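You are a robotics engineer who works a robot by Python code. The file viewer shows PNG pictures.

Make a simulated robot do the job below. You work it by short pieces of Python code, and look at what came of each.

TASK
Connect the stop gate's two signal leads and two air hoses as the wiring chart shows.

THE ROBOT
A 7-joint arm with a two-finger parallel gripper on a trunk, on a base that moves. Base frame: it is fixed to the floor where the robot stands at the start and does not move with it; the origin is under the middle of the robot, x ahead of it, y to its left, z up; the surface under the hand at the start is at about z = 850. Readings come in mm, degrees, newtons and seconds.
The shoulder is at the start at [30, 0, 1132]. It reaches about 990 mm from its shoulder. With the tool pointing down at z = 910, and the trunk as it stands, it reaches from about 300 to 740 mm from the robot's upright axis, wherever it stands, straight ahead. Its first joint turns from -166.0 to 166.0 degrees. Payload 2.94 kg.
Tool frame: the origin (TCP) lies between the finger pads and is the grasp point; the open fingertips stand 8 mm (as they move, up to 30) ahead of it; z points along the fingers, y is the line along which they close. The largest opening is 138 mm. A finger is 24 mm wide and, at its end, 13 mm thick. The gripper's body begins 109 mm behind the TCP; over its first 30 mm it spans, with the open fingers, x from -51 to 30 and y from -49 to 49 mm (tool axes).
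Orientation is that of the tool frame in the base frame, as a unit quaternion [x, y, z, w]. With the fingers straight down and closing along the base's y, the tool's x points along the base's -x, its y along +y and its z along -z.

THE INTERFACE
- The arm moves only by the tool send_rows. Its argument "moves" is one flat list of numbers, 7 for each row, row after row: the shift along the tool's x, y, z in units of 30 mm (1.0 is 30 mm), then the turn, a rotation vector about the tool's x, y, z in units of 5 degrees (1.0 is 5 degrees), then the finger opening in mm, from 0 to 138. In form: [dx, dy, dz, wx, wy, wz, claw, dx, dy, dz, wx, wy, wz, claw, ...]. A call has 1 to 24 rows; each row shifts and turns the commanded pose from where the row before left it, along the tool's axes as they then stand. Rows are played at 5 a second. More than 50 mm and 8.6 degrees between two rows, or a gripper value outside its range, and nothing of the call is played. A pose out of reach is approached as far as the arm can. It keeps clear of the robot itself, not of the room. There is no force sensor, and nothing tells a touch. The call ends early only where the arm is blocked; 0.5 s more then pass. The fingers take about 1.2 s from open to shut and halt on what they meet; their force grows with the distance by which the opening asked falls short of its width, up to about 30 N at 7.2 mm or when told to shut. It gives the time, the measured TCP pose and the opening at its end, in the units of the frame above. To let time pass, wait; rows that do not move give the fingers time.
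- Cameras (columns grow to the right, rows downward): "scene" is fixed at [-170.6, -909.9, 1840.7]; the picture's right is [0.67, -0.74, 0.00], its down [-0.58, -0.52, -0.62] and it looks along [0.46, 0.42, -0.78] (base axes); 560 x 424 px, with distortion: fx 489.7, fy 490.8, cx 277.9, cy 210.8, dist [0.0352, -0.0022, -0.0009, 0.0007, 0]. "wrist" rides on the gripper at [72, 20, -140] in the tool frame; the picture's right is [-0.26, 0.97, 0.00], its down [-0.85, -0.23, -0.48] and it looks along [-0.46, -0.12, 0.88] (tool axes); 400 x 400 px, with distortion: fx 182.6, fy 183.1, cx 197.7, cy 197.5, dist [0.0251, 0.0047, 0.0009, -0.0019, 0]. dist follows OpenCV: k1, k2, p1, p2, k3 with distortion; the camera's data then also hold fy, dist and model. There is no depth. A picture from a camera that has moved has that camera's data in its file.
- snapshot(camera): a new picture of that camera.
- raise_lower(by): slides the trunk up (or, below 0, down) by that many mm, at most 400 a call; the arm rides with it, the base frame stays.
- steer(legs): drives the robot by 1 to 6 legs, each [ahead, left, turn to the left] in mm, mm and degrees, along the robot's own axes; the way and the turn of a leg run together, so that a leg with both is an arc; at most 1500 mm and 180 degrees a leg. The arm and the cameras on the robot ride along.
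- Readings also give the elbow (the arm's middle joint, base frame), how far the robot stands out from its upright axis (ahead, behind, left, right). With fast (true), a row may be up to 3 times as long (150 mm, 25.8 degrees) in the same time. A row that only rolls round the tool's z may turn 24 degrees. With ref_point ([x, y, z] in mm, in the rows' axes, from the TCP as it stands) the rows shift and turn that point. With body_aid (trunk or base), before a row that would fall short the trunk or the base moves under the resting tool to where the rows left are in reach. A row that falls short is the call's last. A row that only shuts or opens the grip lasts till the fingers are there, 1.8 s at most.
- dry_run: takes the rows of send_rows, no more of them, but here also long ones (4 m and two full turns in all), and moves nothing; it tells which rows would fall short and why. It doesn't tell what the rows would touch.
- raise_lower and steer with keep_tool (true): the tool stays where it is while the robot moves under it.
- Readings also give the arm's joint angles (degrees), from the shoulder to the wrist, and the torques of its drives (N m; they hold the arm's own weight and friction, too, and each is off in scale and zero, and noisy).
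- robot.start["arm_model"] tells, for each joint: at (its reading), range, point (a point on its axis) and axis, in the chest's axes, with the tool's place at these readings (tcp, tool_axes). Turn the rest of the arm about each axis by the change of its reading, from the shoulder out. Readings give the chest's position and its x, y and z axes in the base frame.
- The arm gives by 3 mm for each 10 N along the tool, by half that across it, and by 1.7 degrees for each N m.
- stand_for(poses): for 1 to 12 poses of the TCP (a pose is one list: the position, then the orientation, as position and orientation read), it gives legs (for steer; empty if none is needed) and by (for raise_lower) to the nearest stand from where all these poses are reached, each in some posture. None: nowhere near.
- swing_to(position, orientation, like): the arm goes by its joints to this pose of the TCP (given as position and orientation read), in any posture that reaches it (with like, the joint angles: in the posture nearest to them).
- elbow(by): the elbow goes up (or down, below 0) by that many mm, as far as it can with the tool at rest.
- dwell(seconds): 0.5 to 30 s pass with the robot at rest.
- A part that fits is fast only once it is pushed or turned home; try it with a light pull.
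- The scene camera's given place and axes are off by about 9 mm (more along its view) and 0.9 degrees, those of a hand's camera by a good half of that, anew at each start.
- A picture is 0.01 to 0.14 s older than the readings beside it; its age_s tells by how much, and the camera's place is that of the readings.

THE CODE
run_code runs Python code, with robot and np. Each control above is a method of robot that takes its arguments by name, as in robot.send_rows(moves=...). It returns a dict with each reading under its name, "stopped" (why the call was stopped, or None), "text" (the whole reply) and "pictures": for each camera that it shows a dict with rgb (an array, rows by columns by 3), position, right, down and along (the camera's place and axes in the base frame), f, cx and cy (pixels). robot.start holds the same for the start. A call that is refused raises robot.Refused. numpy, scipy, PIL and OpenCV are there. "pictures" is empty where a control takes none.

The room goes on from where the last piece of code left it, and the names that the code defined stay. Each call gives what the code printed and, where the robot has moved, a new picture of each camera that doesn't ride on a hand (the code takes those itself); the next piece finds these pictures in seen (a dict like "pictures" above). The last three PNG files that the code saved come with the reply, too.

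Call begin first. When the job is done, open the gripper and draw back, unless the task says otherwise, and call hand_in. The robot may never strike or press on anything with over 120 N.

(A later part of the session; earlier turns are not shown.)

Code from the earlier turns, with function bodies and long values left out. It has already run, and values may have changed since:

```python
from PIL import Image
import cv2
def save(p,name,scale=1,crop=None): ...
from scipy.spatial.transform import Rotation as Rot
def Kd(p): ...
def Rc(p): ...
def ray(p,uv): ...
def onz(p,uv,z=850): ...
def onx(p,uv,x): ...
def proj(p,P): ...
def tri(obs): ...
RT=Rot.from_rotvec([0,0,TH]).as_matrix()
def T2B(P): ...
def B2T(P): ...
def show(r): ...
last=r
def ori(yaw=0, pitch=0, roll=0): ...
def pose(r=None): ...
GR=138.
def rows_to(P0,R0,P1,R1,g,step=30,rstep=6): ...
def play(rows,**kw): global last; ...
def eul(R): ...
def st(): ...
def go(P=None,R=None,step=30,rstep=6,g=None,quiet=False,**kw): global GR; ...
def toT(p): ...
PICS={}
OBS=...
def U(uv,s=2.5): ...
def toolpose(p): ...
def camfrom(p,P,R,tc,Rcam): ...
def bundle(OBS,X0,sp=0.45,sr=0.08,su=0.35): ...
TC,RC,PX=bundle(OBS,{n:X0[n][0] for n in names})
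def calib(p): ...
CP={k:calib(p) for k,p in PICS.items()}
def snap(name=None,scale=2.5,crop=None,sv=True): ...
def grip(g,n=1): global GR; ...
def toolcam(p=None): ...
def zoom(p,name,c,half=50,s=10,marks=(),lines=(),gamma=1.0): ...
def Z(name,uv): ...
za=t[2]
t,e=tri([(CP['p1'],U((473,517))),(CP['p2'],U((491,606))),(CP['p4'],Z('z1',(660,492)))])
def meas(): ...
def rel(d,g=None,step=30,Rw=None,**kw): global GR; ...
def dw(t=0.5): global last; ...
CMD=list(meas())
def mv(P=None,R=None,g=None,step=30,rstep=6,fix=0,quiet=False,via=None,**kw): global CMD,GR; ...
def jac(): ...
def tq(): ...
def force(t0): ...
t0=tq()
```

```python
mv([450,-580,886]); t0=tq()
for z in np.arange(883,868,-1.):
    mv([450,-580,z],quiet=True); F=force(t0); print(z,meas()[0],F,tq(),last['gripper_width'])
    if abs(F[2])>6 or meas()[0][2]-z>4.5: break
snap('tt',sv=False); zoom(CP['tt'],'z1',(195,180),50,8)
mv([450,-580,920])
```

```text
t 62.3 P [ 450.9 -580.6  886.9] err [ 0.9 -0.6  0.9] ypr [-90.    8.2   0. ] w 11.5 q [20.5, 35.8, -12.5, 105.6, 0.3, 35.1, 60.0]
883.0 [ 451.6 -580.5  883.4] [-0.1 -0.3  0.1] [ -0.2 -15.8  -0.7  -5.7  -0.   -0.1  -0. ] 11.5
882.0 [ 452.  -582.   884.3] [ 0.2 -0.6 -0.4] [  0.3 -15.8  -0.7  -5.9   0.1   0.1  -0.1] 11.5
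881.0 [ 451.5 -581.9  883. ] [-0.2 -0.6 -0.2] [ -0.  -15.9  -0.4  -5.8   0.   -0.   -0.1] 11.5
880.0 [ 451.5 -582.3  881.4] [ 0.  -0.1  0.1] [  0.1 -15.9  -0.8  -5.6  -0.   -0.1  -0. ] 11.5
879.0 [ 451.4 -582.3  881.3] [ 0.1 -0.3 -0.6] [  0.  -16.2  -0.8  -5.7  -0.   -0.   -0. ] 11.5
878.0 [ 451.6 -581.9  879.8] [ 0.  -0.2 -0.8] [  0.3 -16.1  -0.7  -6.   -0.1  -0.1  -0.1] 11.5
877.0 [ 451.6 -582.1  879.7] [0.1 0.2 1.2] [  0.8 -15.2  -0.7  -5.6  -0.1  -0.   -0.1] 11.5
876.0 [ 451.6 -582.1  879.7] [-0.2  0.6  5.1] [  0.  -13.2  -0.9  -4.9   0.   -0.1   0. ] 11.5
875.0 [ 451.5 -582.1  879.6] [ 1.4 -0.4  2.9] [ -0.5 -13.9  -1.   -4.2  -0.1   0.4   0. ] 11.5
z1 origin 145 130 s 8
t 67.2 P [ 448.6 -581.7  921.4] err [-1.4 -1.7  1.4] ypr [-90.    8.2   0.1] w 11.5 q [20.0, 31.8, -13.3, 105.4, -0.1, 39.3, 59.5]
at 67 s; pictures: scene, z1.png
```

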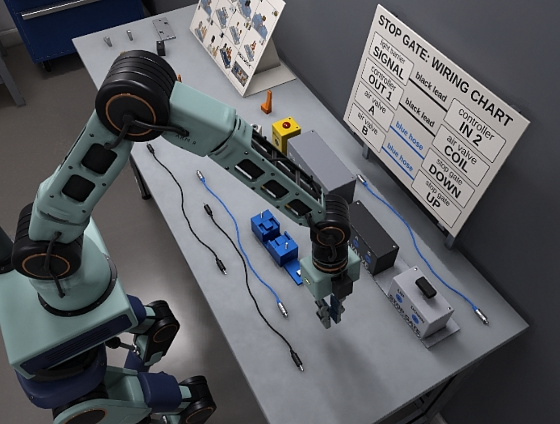

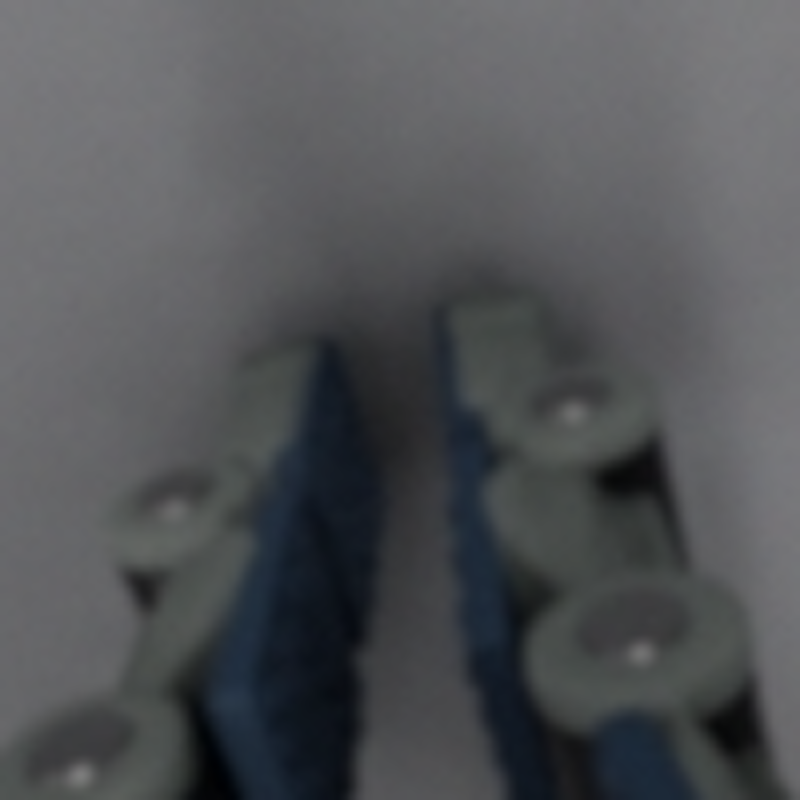

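```python
mv([520,-520,990],ori(0,10),g=100)
mv([540,-500,975],ori(0,12,35)); snap('c11')
mv([540,-330,985],ori(0,12,-35)); snap('c12')
mv([560,-540,945],ori(0,40,0),via=[([540,-480,985],ori(0,20,0))]); snap('c13')
```

```text
t 71.0 P [ 521.6 -520.4  991.5] err [ 1.6 -0.4  1.5] ypr [ 0.2  9.9 -0.1] w 99.6 q [40.1, 27.4, 17.1, 99.7, -5.2, 45.2, -21.7]
t 72.8 P [ 541.1 -499.2  978.5] err [1.1 0.8 3.5] ypr [ 0.  12.1 35.2] w 99.6 q [56.4, 47.6, 29.2, 80.5, 15.3, 68.0, -44.1]
t 75.7 P [ 541.2 -330.9  987. ] err [ 1.2 -0.9  2. ] ypr [ -0.1  12.1 -35.2] w 99.6 q [-16.5, 29.6, -2.1, 105.3, -46.2, 54.4, 50.1]
t 78.5 P [ 563.2 -541.   947.6] err [ 3.2 -1.   2.6] ypr [-0.  39.9  0.3] w 99.6 q [69.5, 37.3, 42.8, 116.9, 3.5, 1.3, -43.4]
at 79 s; pictures: scene, c11.png, c12.png, c13.png
```

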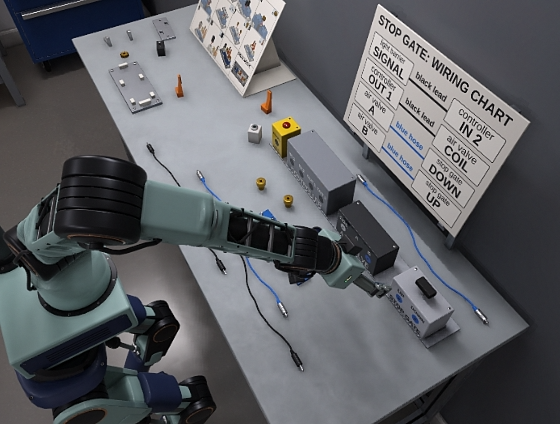

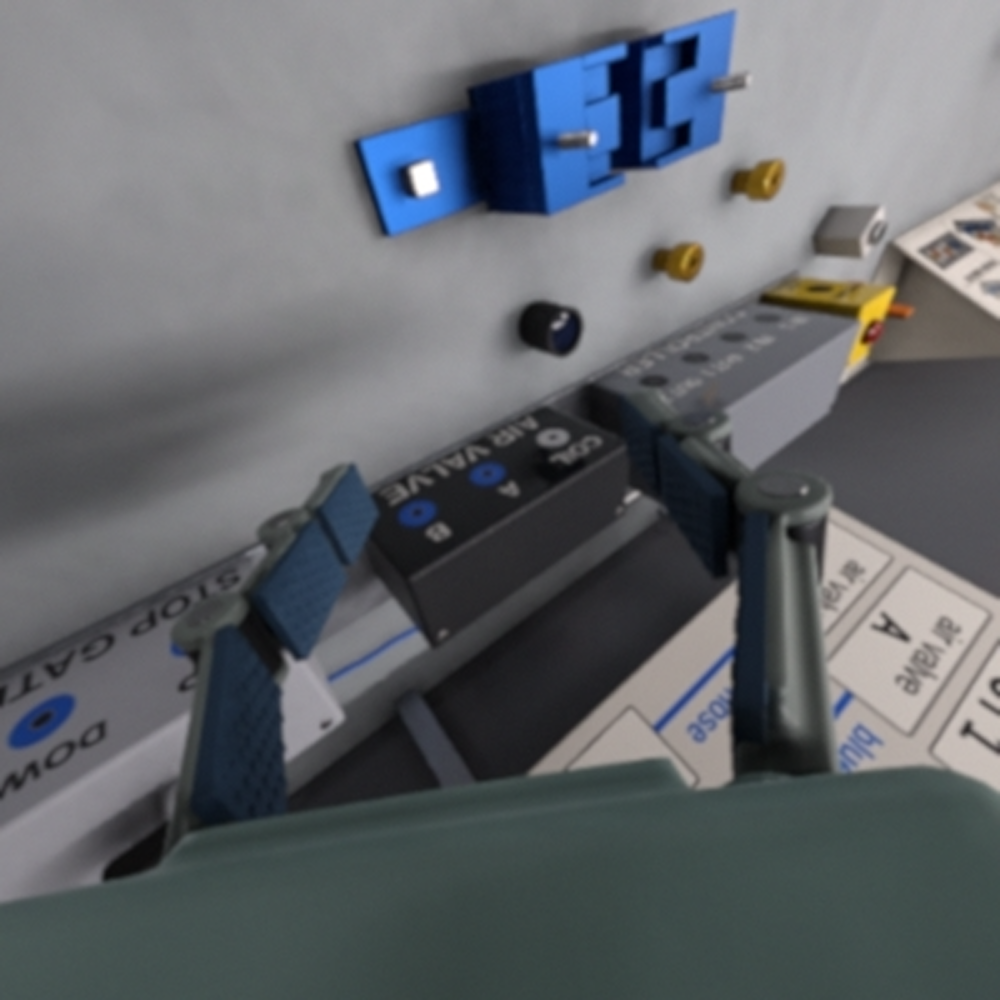

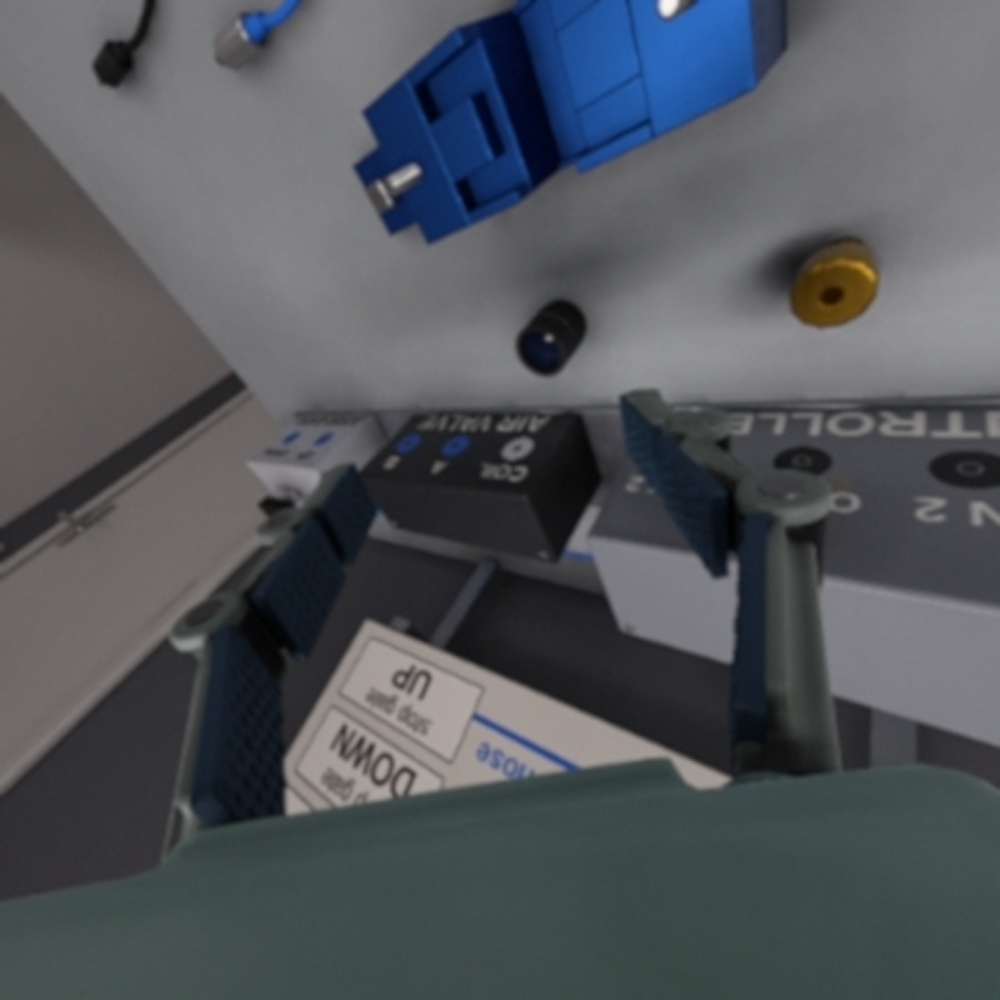

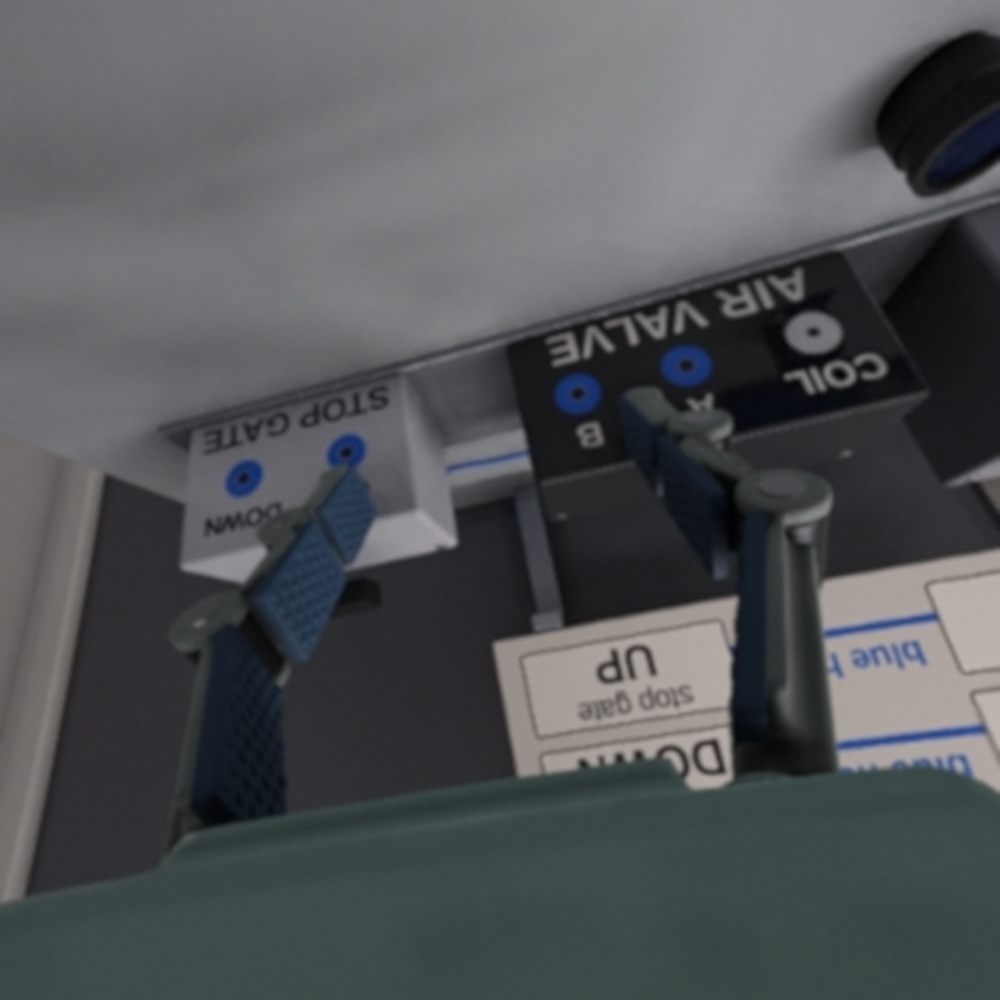

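```python
OBS['c11']=dict(DOWN=(42,720),B=(418,514),A=(487,474),COIL=(553,438),OUT2=(654,381),OUT1=(696,358),IN2=(735,337),IN1=(768,317),b2=(691,261),b1=(773,180))
OBS['c12']=dict(b2=(832,294),OUT1=(802,461),IN2=(968,468),COIL=(516,448),A=(456,445),B=(408,443),UP=(324,439),DOWN=(291,438))
OBS['c13']=dict(COIL=(813,332),A=(686,366),B=(578,394),UP=(346,452),DOWN=(244,478))
TC,RC,PX=bundle(OBS,PX)
CP={k:calib(p) for k,p in PICS.items()}; TCAM=toolcam()
print(TC)
print(tri([(CP['p1'],U((464,286))),(CP['p2'],(np.array([495,413])+.5)/7-.5+[125,100]),(CP['p3'],U((415,426))),(CP['p5'],(np.array([718,513])+.5)/10-.5+[131,96])]))
print('chart corner',tri([(CP['c13'],U((495,643))),(CP['c12'],U((366,621))),(CP['c5'],U((615,723))),(CP['c4'],U((322,779)))]))
mv([450,-540,980],ori(0,8),quiet=True)
mv([385,-505,915],ori(-90,8),g=40,fix=1,via=[([400,-520,960],ori(-70,8))]); snap('g1')
zoom(CP['g1'],'z1',(195,165),50,9)
```

```text
mount [-3.24, 1.44, 2.59, -0.8, -0.14, -0.21] sd [0.65, 0.62, 0.76, 0.11, 0.09, 0.08] rms px 0.21623000819074564
A [ 605.  -452.6  895.5] [0.5 0.5 0.7]
B [ 604.3 -500.6  896.1] [0.6 0.5 0.8]
COIL [ 605.2 -400.3  895.6] [0.5 0.5 0.7]
DOWN [ 603.5 -667.6  896. ] [0.8 0.7 1. ]
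IN1 [ 605.9 -157.8  895.9] [0.5 0.5 0.9]
IN2 [ 605.6 -206.   895.8] [0.5 0.5 0.9]
OUT1 [ 605.3 -254.1  895.7] [0.5 0.5 0.8]
OUT2 [ 605.5 -302.3  895.6] [0.5 0.5 0.8]
SIG [606.2 -74.9 895.8] [0.7 0.6 1.1]
UP [ 604.4 -613.9  895.3] [0.7 0.6 0.9]
b1 [ 509.7 -163.5  879.6] [0.5 0.5 0.9]
b2 [ 542.4 -248.9  879.5] [0.4 0.5 0.8]
wh [580.5   6.4 898.6] [0.7 0.7 1.3]
[[-0.2  0.1 -0.5 -0.   0.  -0. ]
 [ 0.2  0.1  0.3 -0.  -0.   0. ]
 [-0.1 -0.2 -0.5 -0.   0.  -0. ]
 [ 0.2 -0.2  0.1  0.  -0.  -0. ]
 [-0.2  0.  -0.5 -0.   0.   0. ]
 [ 0.6  0.1  0.1  0.  -0.  -0. ]
 [-0.4  0.1  0.7 -0.  -0.   0. ]
 [ 0.6 -0.1  0.2 -0.  -0.   0. ]
 [-0.2 -0.   0.   0.  -0.  -0. ]
 [ 0.3  0.1 -0.3  0.  -0.   0. ]
 [-0.5 -0.   0.   0.   0.   0. ]
 [ 0.3 -0.5  0.5  0.  -0.   0. ]
 [-0.2  0.2 -0.3  0.   0.  -0. ]]
[  69.8   20.1 -137.1]
(array([ 357.3, -138.2,  860.2]), [np.float64(0.9885068150067996), np.float64(0.14289371375353777), np.float64(0.5844255120354719), np.float64(0.8388831220894364)])
chart corner (array([ 749.7, -585.5,  984.4]), [np.float64(0.5403160314949694), np.float64(0.7425958446093087), np.float64(0.18106272801551765), np.float64(1.1544533103923906)])
t 85.2 P [ 383.7 -504.4  914.9] err [-1.3  0.6 -0.1] ypr [-90.3   8.3  -0.2] w 40.4 q [21.3, 21.6, -4.6, 124.3, -11.3, 31.4, 74.9]
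z1 origin 145 115 s 9
at 85 s; pictures: scene, g1.png, z1.png
```

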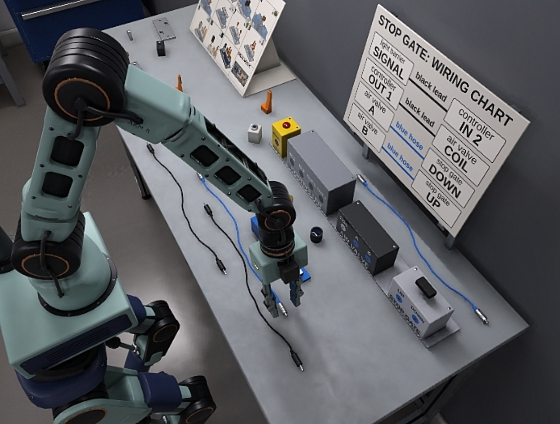

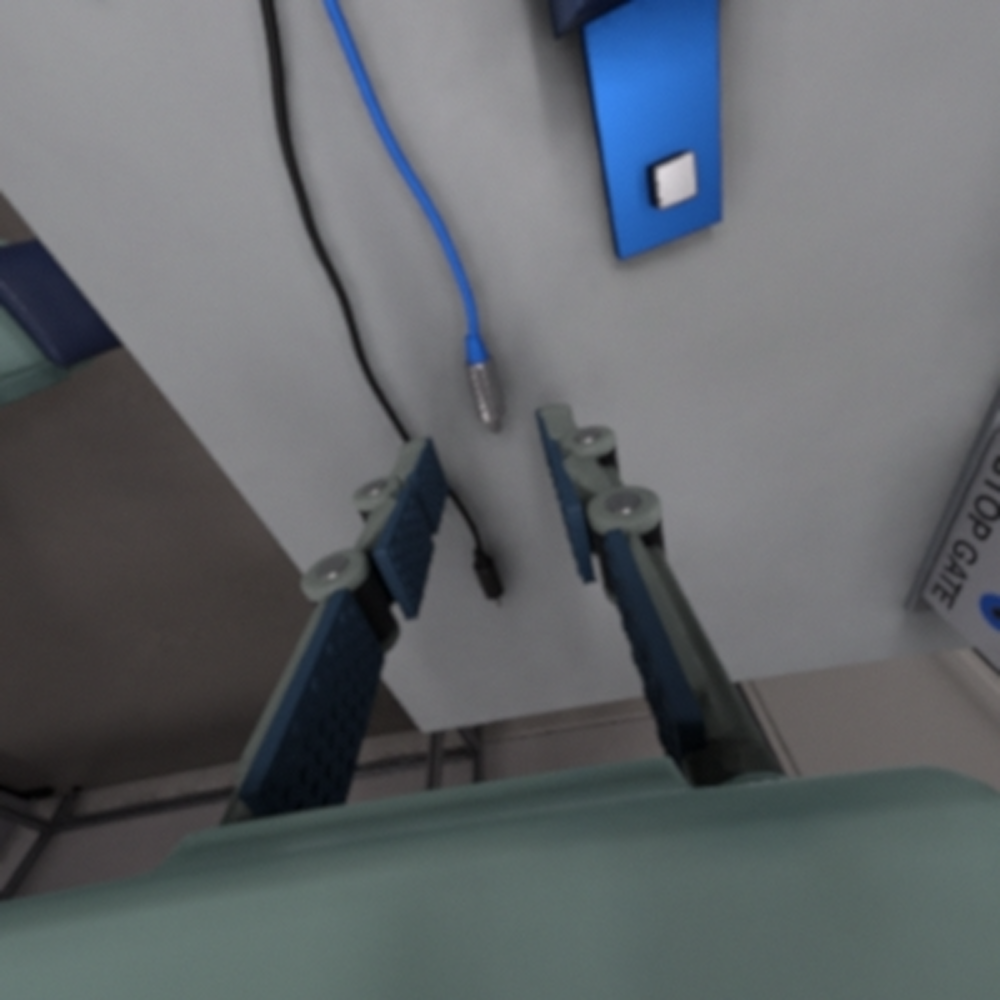

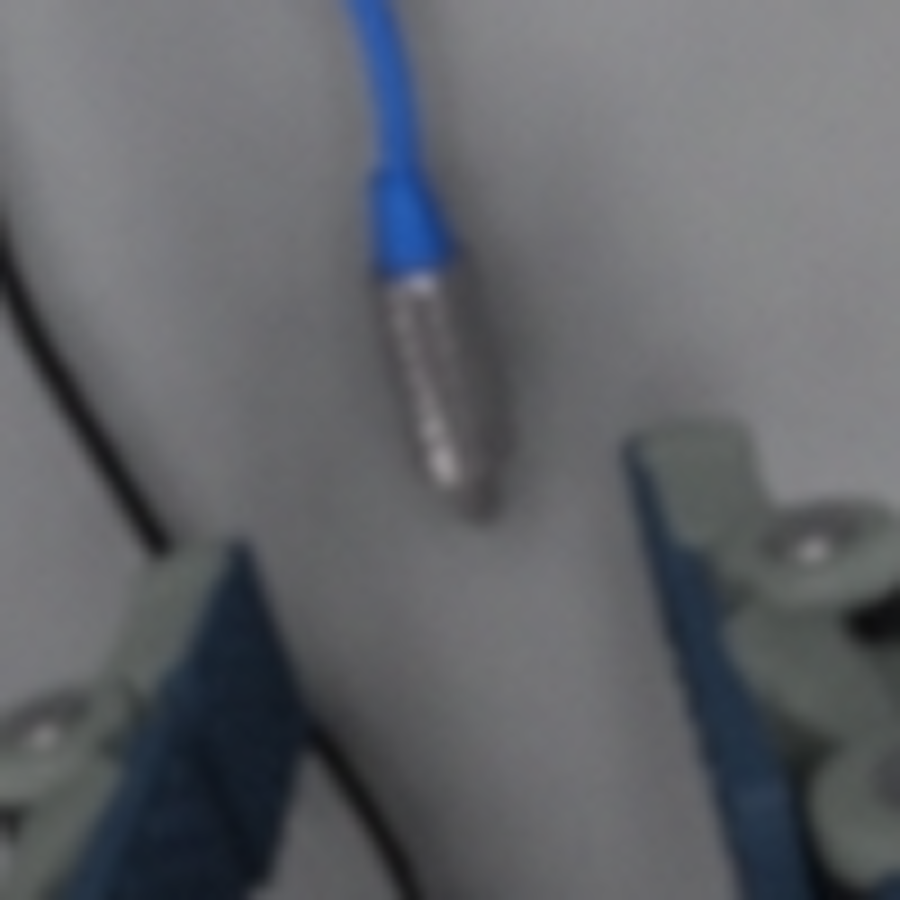

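```python
ZA=856.0
def cyl(p,A,B,r,n=24):
    A=np.array(A,float);B=np.array(B,float);d=(B-A)/np.linalg.norm(B-A)
    e1=np.cross(d,[0.1,0.05,1]);e1/=np.linalg.norm(e1);e2=np.cross(d,e1)
    r=np.broadcast_to(r,2)
    c=np.array([np.cos(t)*e1+np.sin(t)*e2 for t in np.linspace(0,2*np.pi,n)])
    pts=proj(p,np.vstack([A+r[0]*c,B+r[1]*c])).astype(np.float32)
    h=cv2.convexHull(pts)[:,0]; return np.vstack([h,h[:1]])
DIM={'H':dict(L=26,r=5.8,pin=10,pr=2,boot=10),'L':dict(L=25,r=5.8,pin=14,pr=1.75,boot=10)}
def plugmodel(p,C,d,kind):
    m=DIM[kind];C=np.array(C,float);d=np.array(d,float);h=m['L']/2
    return [cyl(p,C-h*d,C+h*d,m['r']),cyl(p,C+h*d,C+(h+m['pin'])*d,m['pr']),cyl(p,C-h*d,C-(h+m['boot'])*d,(4.5,2.8))]
def dirv(y,el=0): y=np.radians(y);el=np.radians(el); return np.array([np.cos(y)*np.cos(el),np.sin(y)*np.cos(el),np.sin(el)])
def pair(p,name,C,d,kind,half=35,s=10,gamma=0.8,marks=()):
    c=proj(p,C)[0]
    a=zoom(p,name,c,half,s,gamma=gamma); b=zoom(p,None,c,half,s,lines=plugmodel(p,C,d,kind),gamma=gamma,marks=marks)
    Image.fromarray(np.hstack([a,b])).save(name+'.png')
for uv in [(395,172),(487,525),(418,272)]: print(onz(CP['g1'],Z('z1',uv),ZA))
mv([392,-560,900],ori(-90,0),g=40); snap('g2',sv=False)
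pair(CP['g1'],'z1',[383,-504,ZA],dirv(-90),'H')
pair(CP['g2'],'z2',[383,-504,ZA],dirv(-90),'H')
```

```text
[ 385.5 -472.7  856. ]
[ 383.7 -518.6  856. ]
[ 384.7 -484.3  856. ]
t 86.2 P [ 389.  -558.2  899.9] err [-3.   1.8 -0.1] ypr [-89.9   0.1  -0.3] w 40.4 q [36.9, 28.7, 1.0, 114.5, -1.1, 36.9, 55.3]
z1 origin 160 127 s 10
z2 origin 141 87 s 10
at 86 s; pictures: scene, z1.png, z2.png
```

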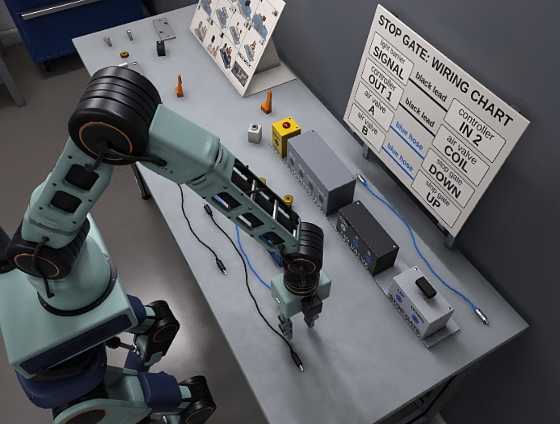

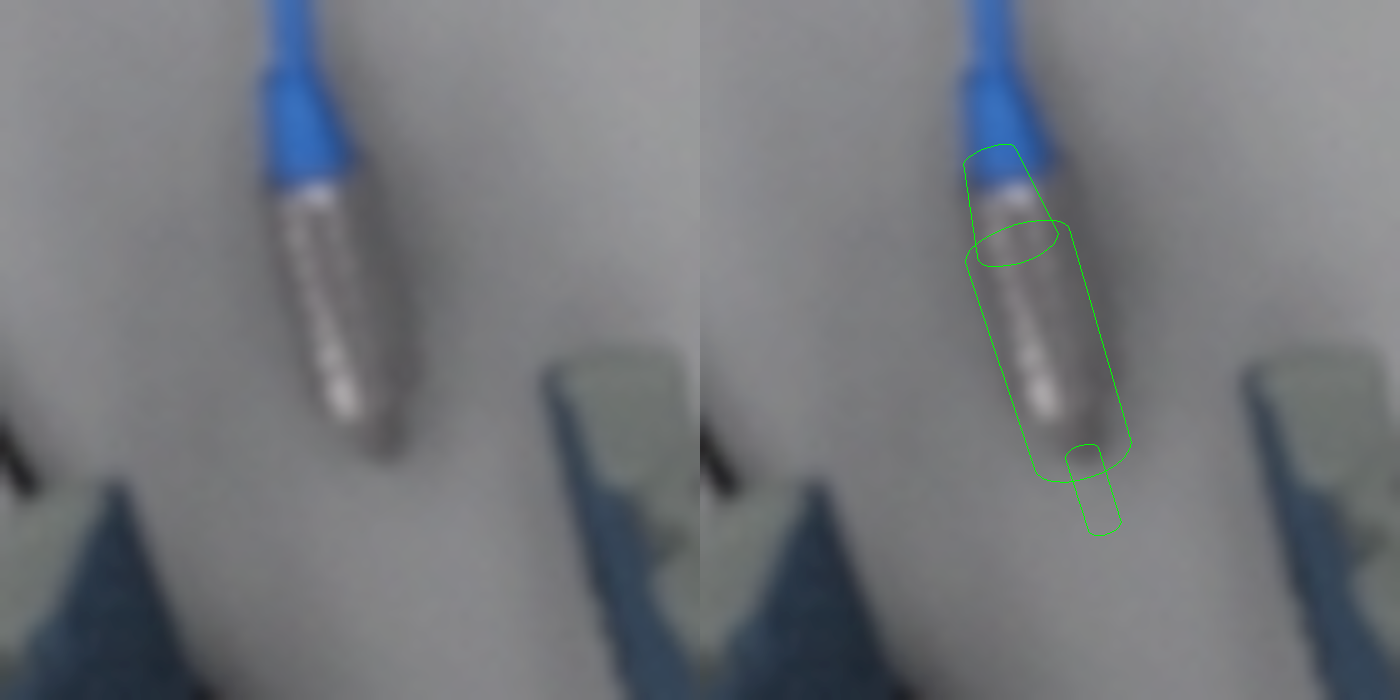

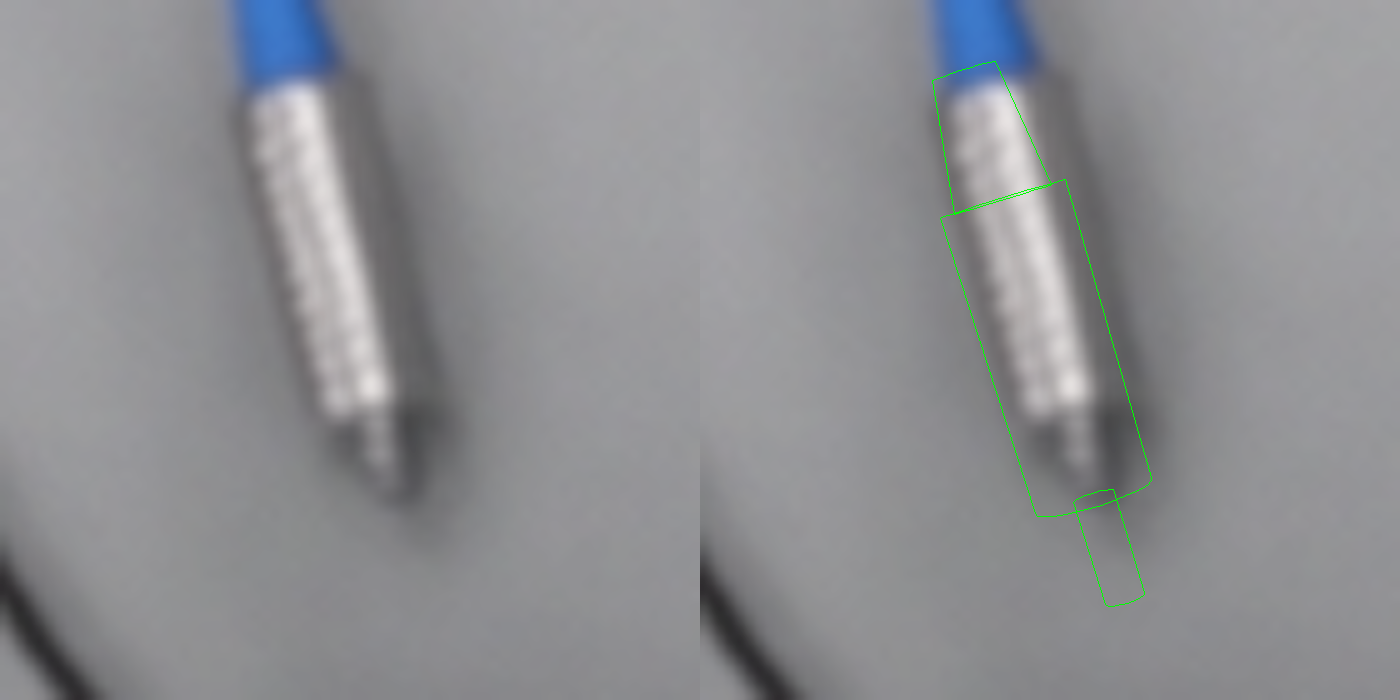

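```python
a=onz(CP['g2'],Z('z2',(298,82)),ZA); b=onz(CP['g2'],Z('z2',(377,402)),ZA); t=onz(CP['g2'],Z('z2',(405,505)),ZA); print(a,b,t)
DIM['H']['L']=27; DIM['L']['L']=26
C=(a+b)/2; yaw=-90; d=dirv(yaw)
PIT=8; ZG=881.0
def pregrasp(C,yaw,back=6.5,g=28,z=900):
    P=np.array(C,float)-back*dirv(yaw); P[2]=z
    mv(P,ori(yaw,PIT),g=g,fix=2); return P
def down(P,z=ZG):
    mv([P[0],P[1],z+4],step=8,fix=1,quiet=True); mv([P[0],P[1],z],step=4,fix=1)
P=pregrasp(C,yaw); down(P); snap('g3',sv=False); pair(CP['g3'],'z1',C,d,'H')
```

```text
[ 385.6 -482.5  856. ] [ 384.1 -508.6  856. ] [ 383.8 -518.1  856. ]
t 88.2 P [ 384.7 -489.1  898.4] err [-0.1 -0.  -1.6] ypr [-90.1   8.    0. ] w 28.5 q [18.0, 23.2, -6.2, 125.8, -10.3, 28.4, 76.0]
t 90.9 P [ 384.5 -489.5  881.5] err [-0.4 -0.4  0.5] ypr [-90.    7.8  -0.3] w 28.5 q [17.9, 25.8, -6.4, 125.6, -10.2, 26.3, 76.0]
z1 origin 163 148 s 10
at 91 s; pictures: scene, z1.png
```

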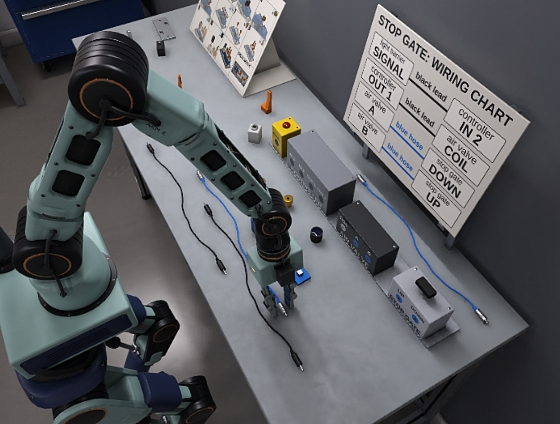

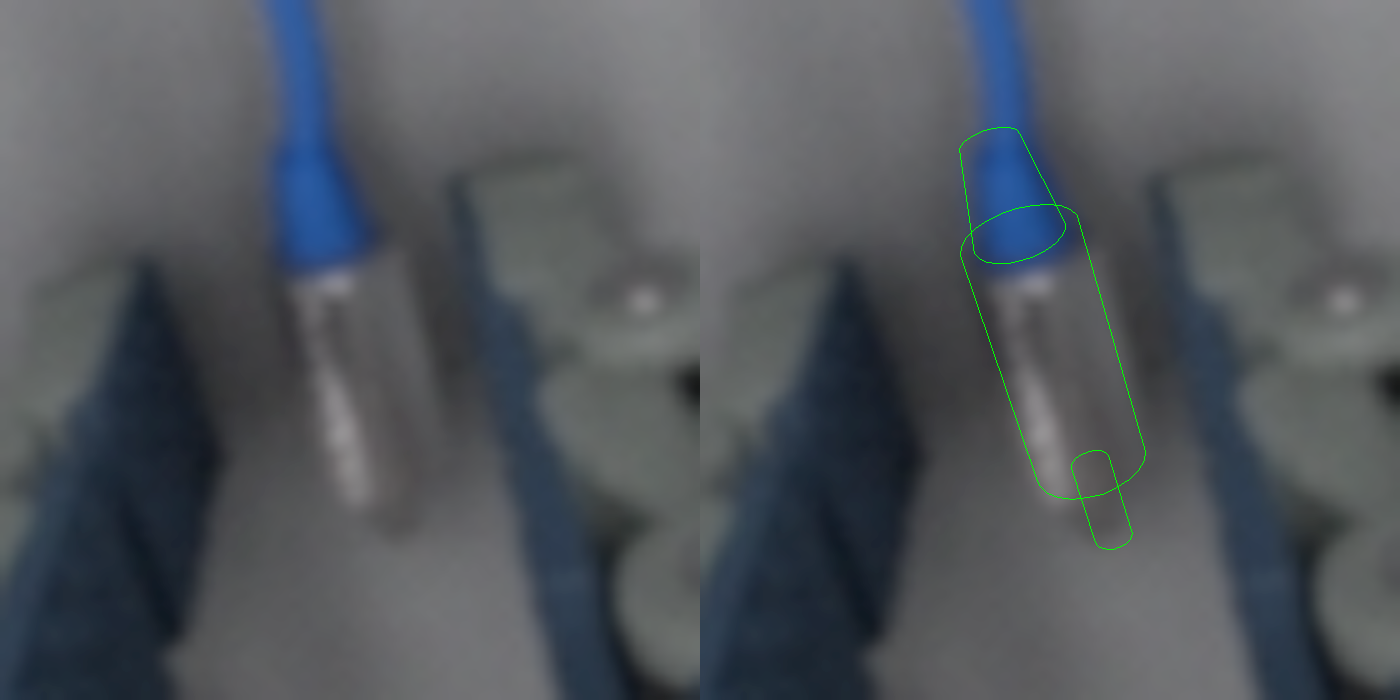

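```python
grip(0,2); print(last['gripper_width']); g4=snap('g4',sv=False)
Pm,Rm=g4['tool']; Ct=Rm.T@(np.array([Pm[0],C[1]-1,ZA])-Pm); dt=Rm.T@dirv(-90); print(Ct,dt,Pm)
mv(CMD[0]+[0,0,25],step=10); g5=snap('g5',sv=False)
def inhand(p,name,Ct,dt,kind,**kw):
    P,R=p['tool']; pair(p,name,P+R@Ct,R@dt,kind,**kw)
inhand(g4,'z1',Ct,dt,'H'); inhand(g5,'z2',Ct,dt,'H')
```

```text
12.9
[-4.6  0.2 25.8] [-1.   0.   0.1] [ 385.1 -488.5  880.9]
t 92.9 P [ 383.4 -489.9  905.7] err [-1.4 -0.8 -0.3] ypr [-90.    7.8  -0.3] w 12.9 q [18.0, 22.3, -6.3, 125.3, -9.7, 30.1, 75.1]
z1 origin 163 150 s 10
z2 origin 163 150 s 10
at 93 s; pictures: scene, z1.png, z2.png
```

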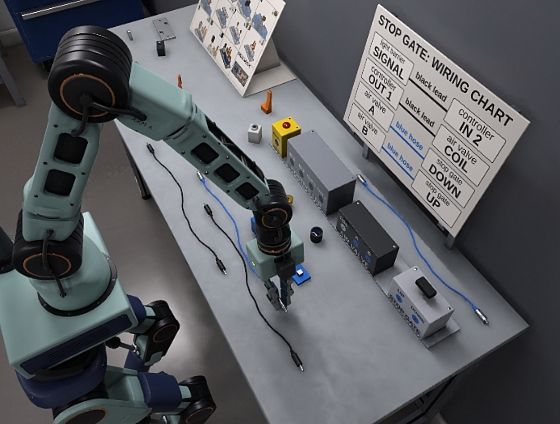

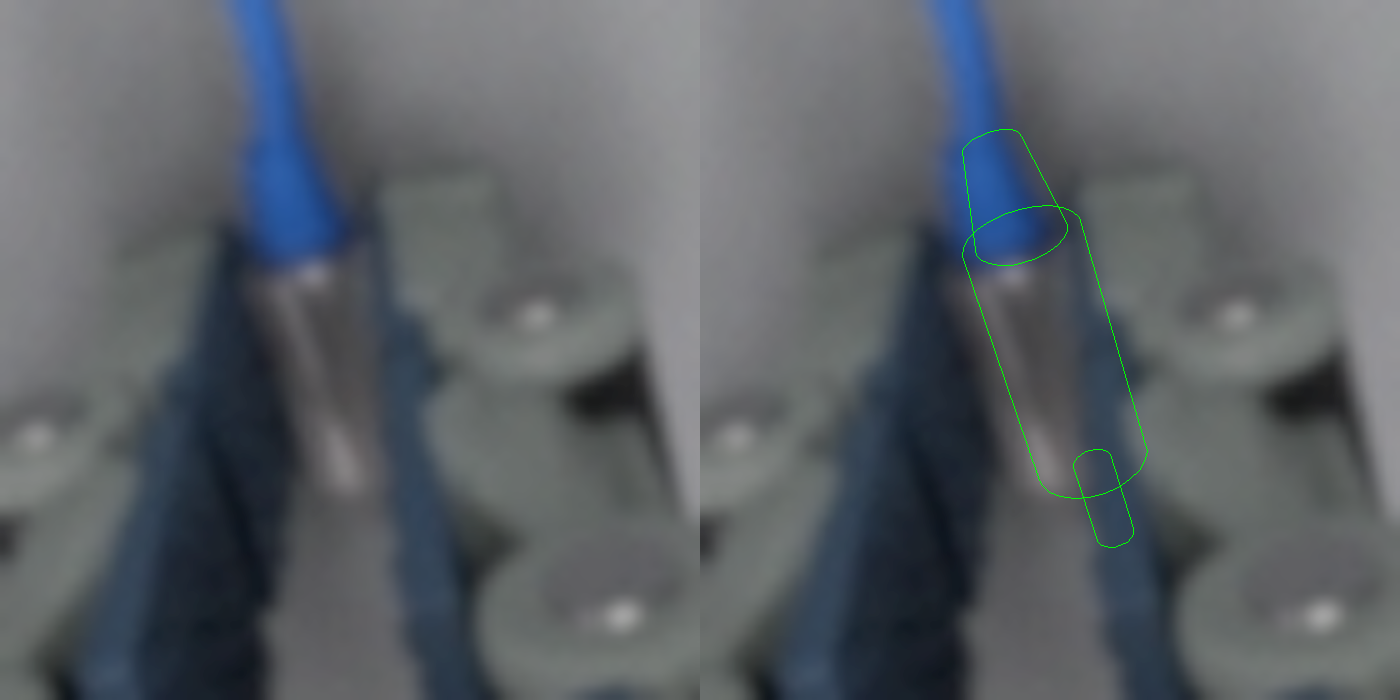

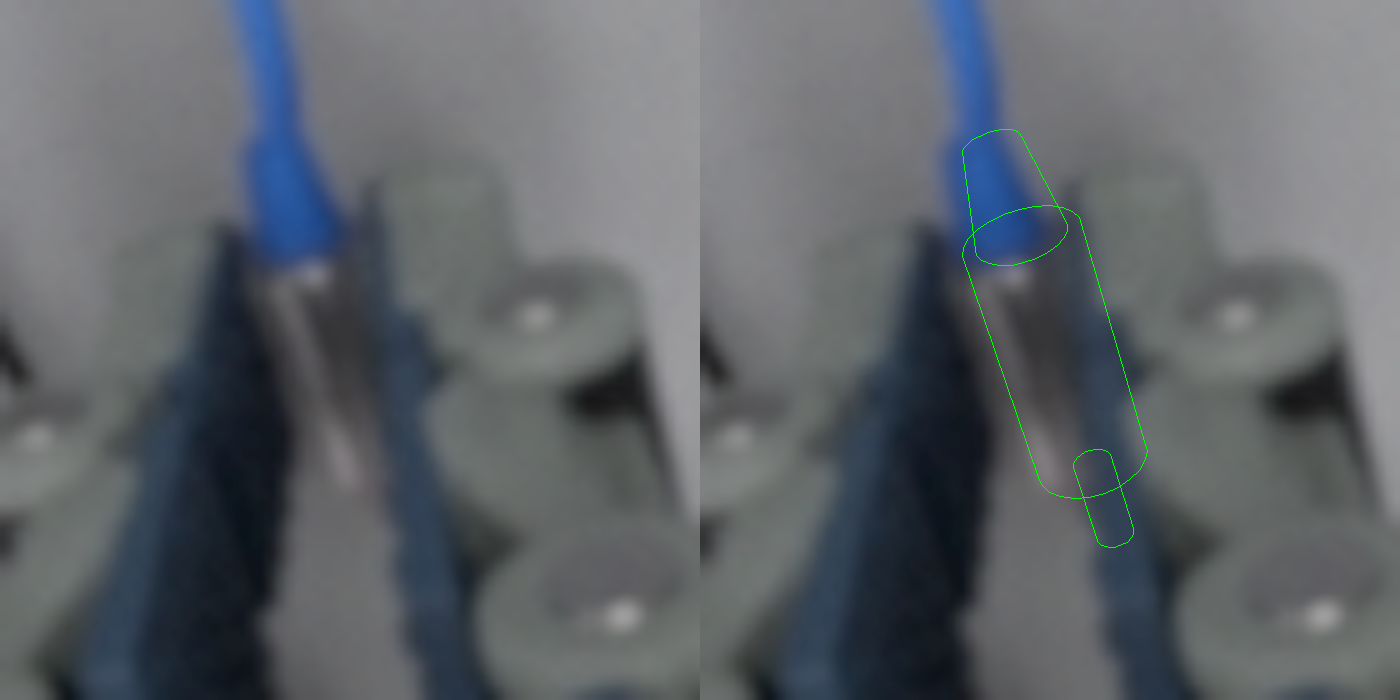

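```python
DIM['H']['r']=6.6; DIM['L']['r']=6.3; ZA=857.0
def scn(name='s',crop=(130,100,520,410),scale=3):
    p=toT(robot.snapshot(camera='scene')['pictures']['scene']); save(p,name+'.png',scale,crop); return p
mv([390,-690,1060],via=[([388,-600,940],None)],step=20); snap('w'); scn();
```

```text
t 96.0 P [ 390.  -693.1 1059.2] err [ 0.  -3.1 -0.8] ypr [-90.    7.8  -0.4] w 12.9 q [40.3, 23.4, -6.3, 92.1, -3.7, 59.4, 46.3]
at 96 s; pictures: scene, w.png, s.png
```

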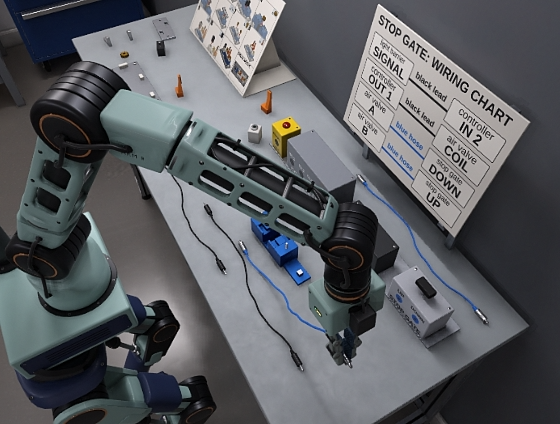

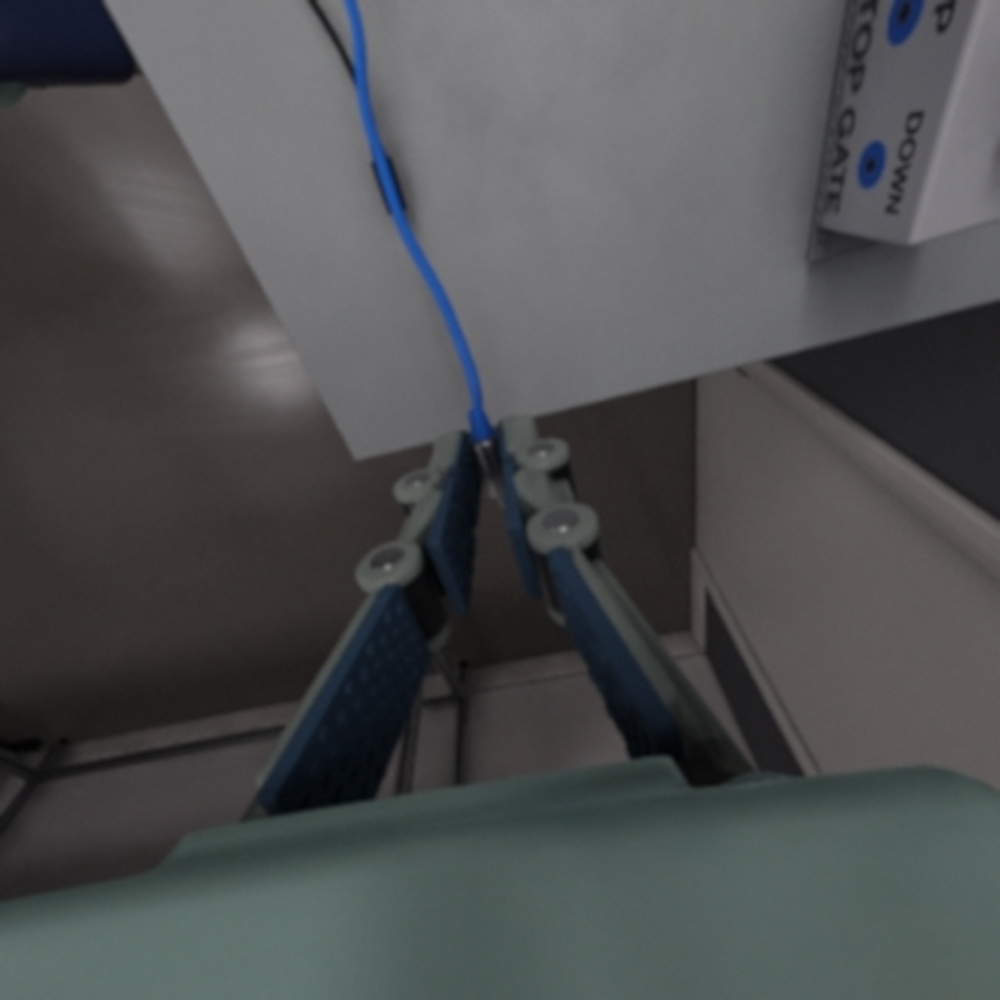

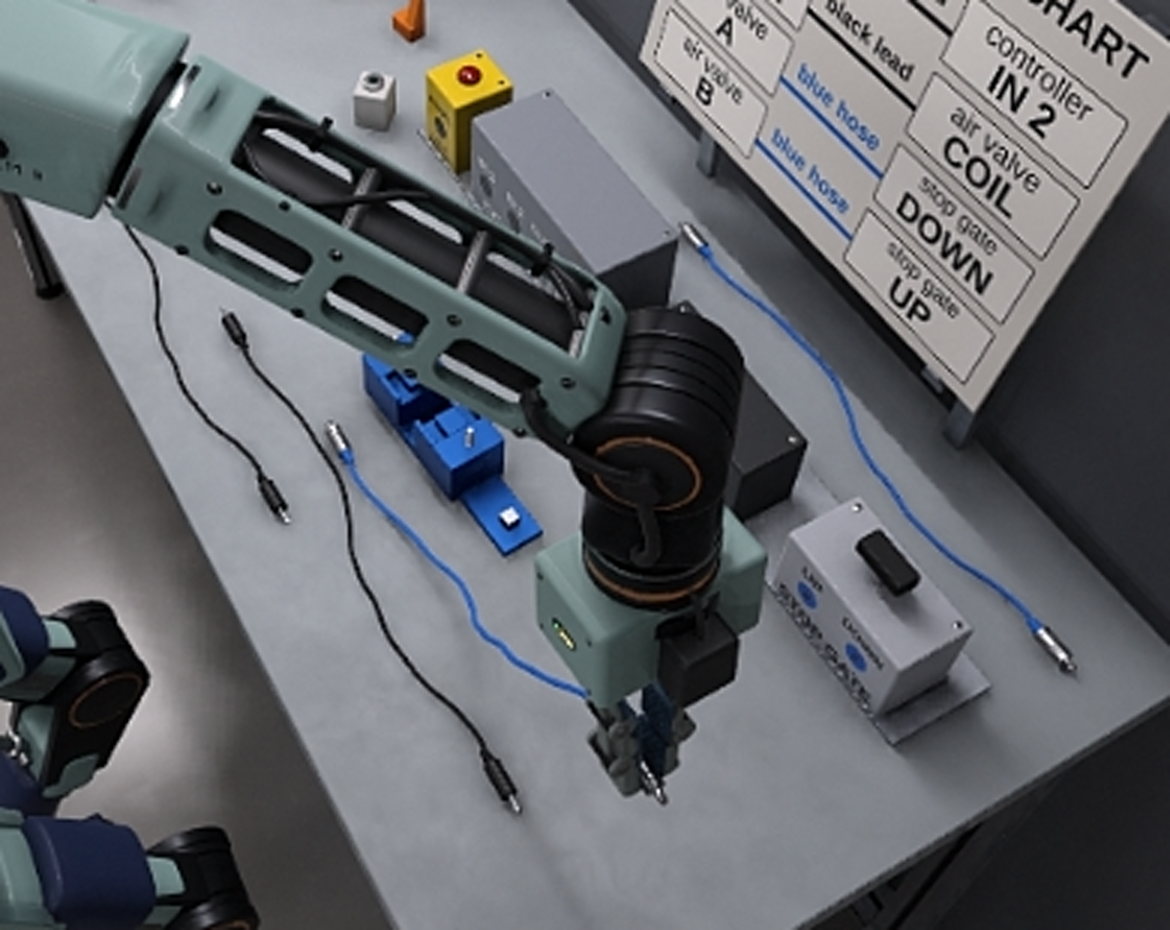

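```python
mv([470,-790,1130],ori(-70,PIT),step=15); scn();
```

```text
t 98.5 P [ 469.5 -790.  1129.9] err [-0.5 -0.  -0.1] ypr [-69.9   8.1  -0.2] w 12.9 q [47.3, 42.8, 0.1, 48.4, -3.5, 81.4, 23.5]
at 99 s; pictures: scene, s.png
```

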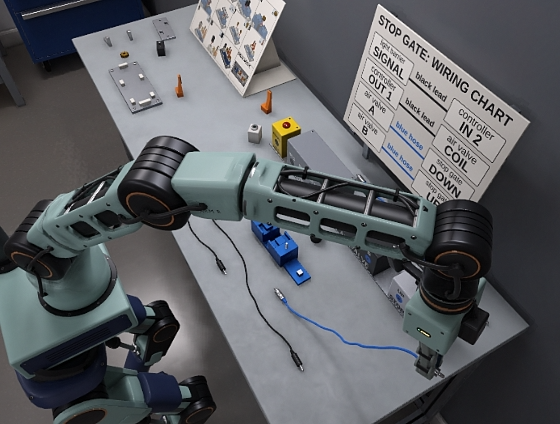

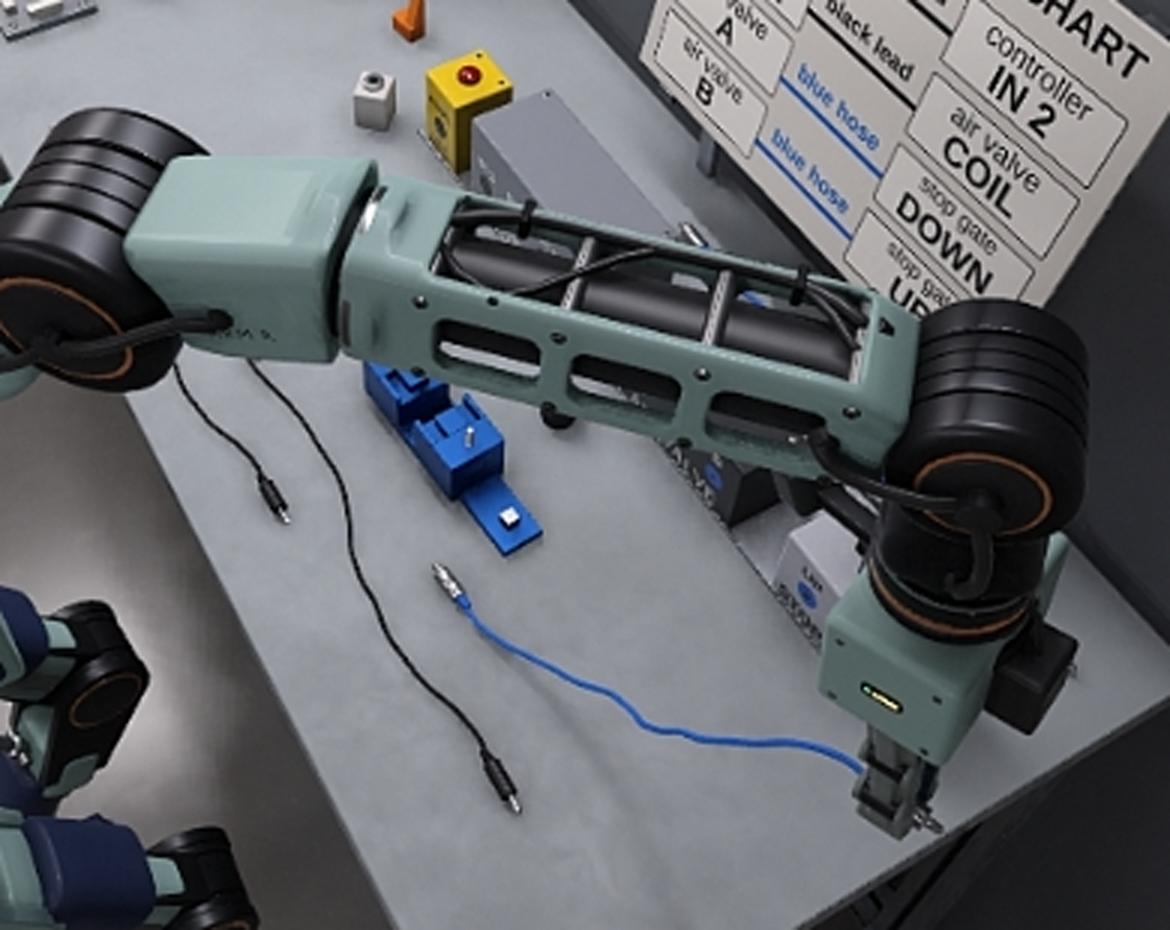

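```python
mv([530,-614,922],ori(0,PIT),via=[([510,-760,1010],ori(-30,PIT)),([525,-690,935],ori(0,PIT))],step=15,fix=2); p=snap('w'); scn();
Ct=np.array([-4.2,-1.3,24.5])
inhand(p,'z1',Ct,dt,'H',half=45,s=8,marks=proj(p,[PX['UP'],PX['DOWN']]))
```

```text
t 104.5 P [ 531.3 -613.4  921.3] err [ 1.3  0.6 -0.7] ypr [-0.2  8.3 -0.1] w 12.9 q [46.6, 41.9, 17.4, 87.9, -10.0, 45.0, -26.8]
z1 origin 152 141 s 8
at 105 s; pictures: scene, w.png, s.png, z1.png
```

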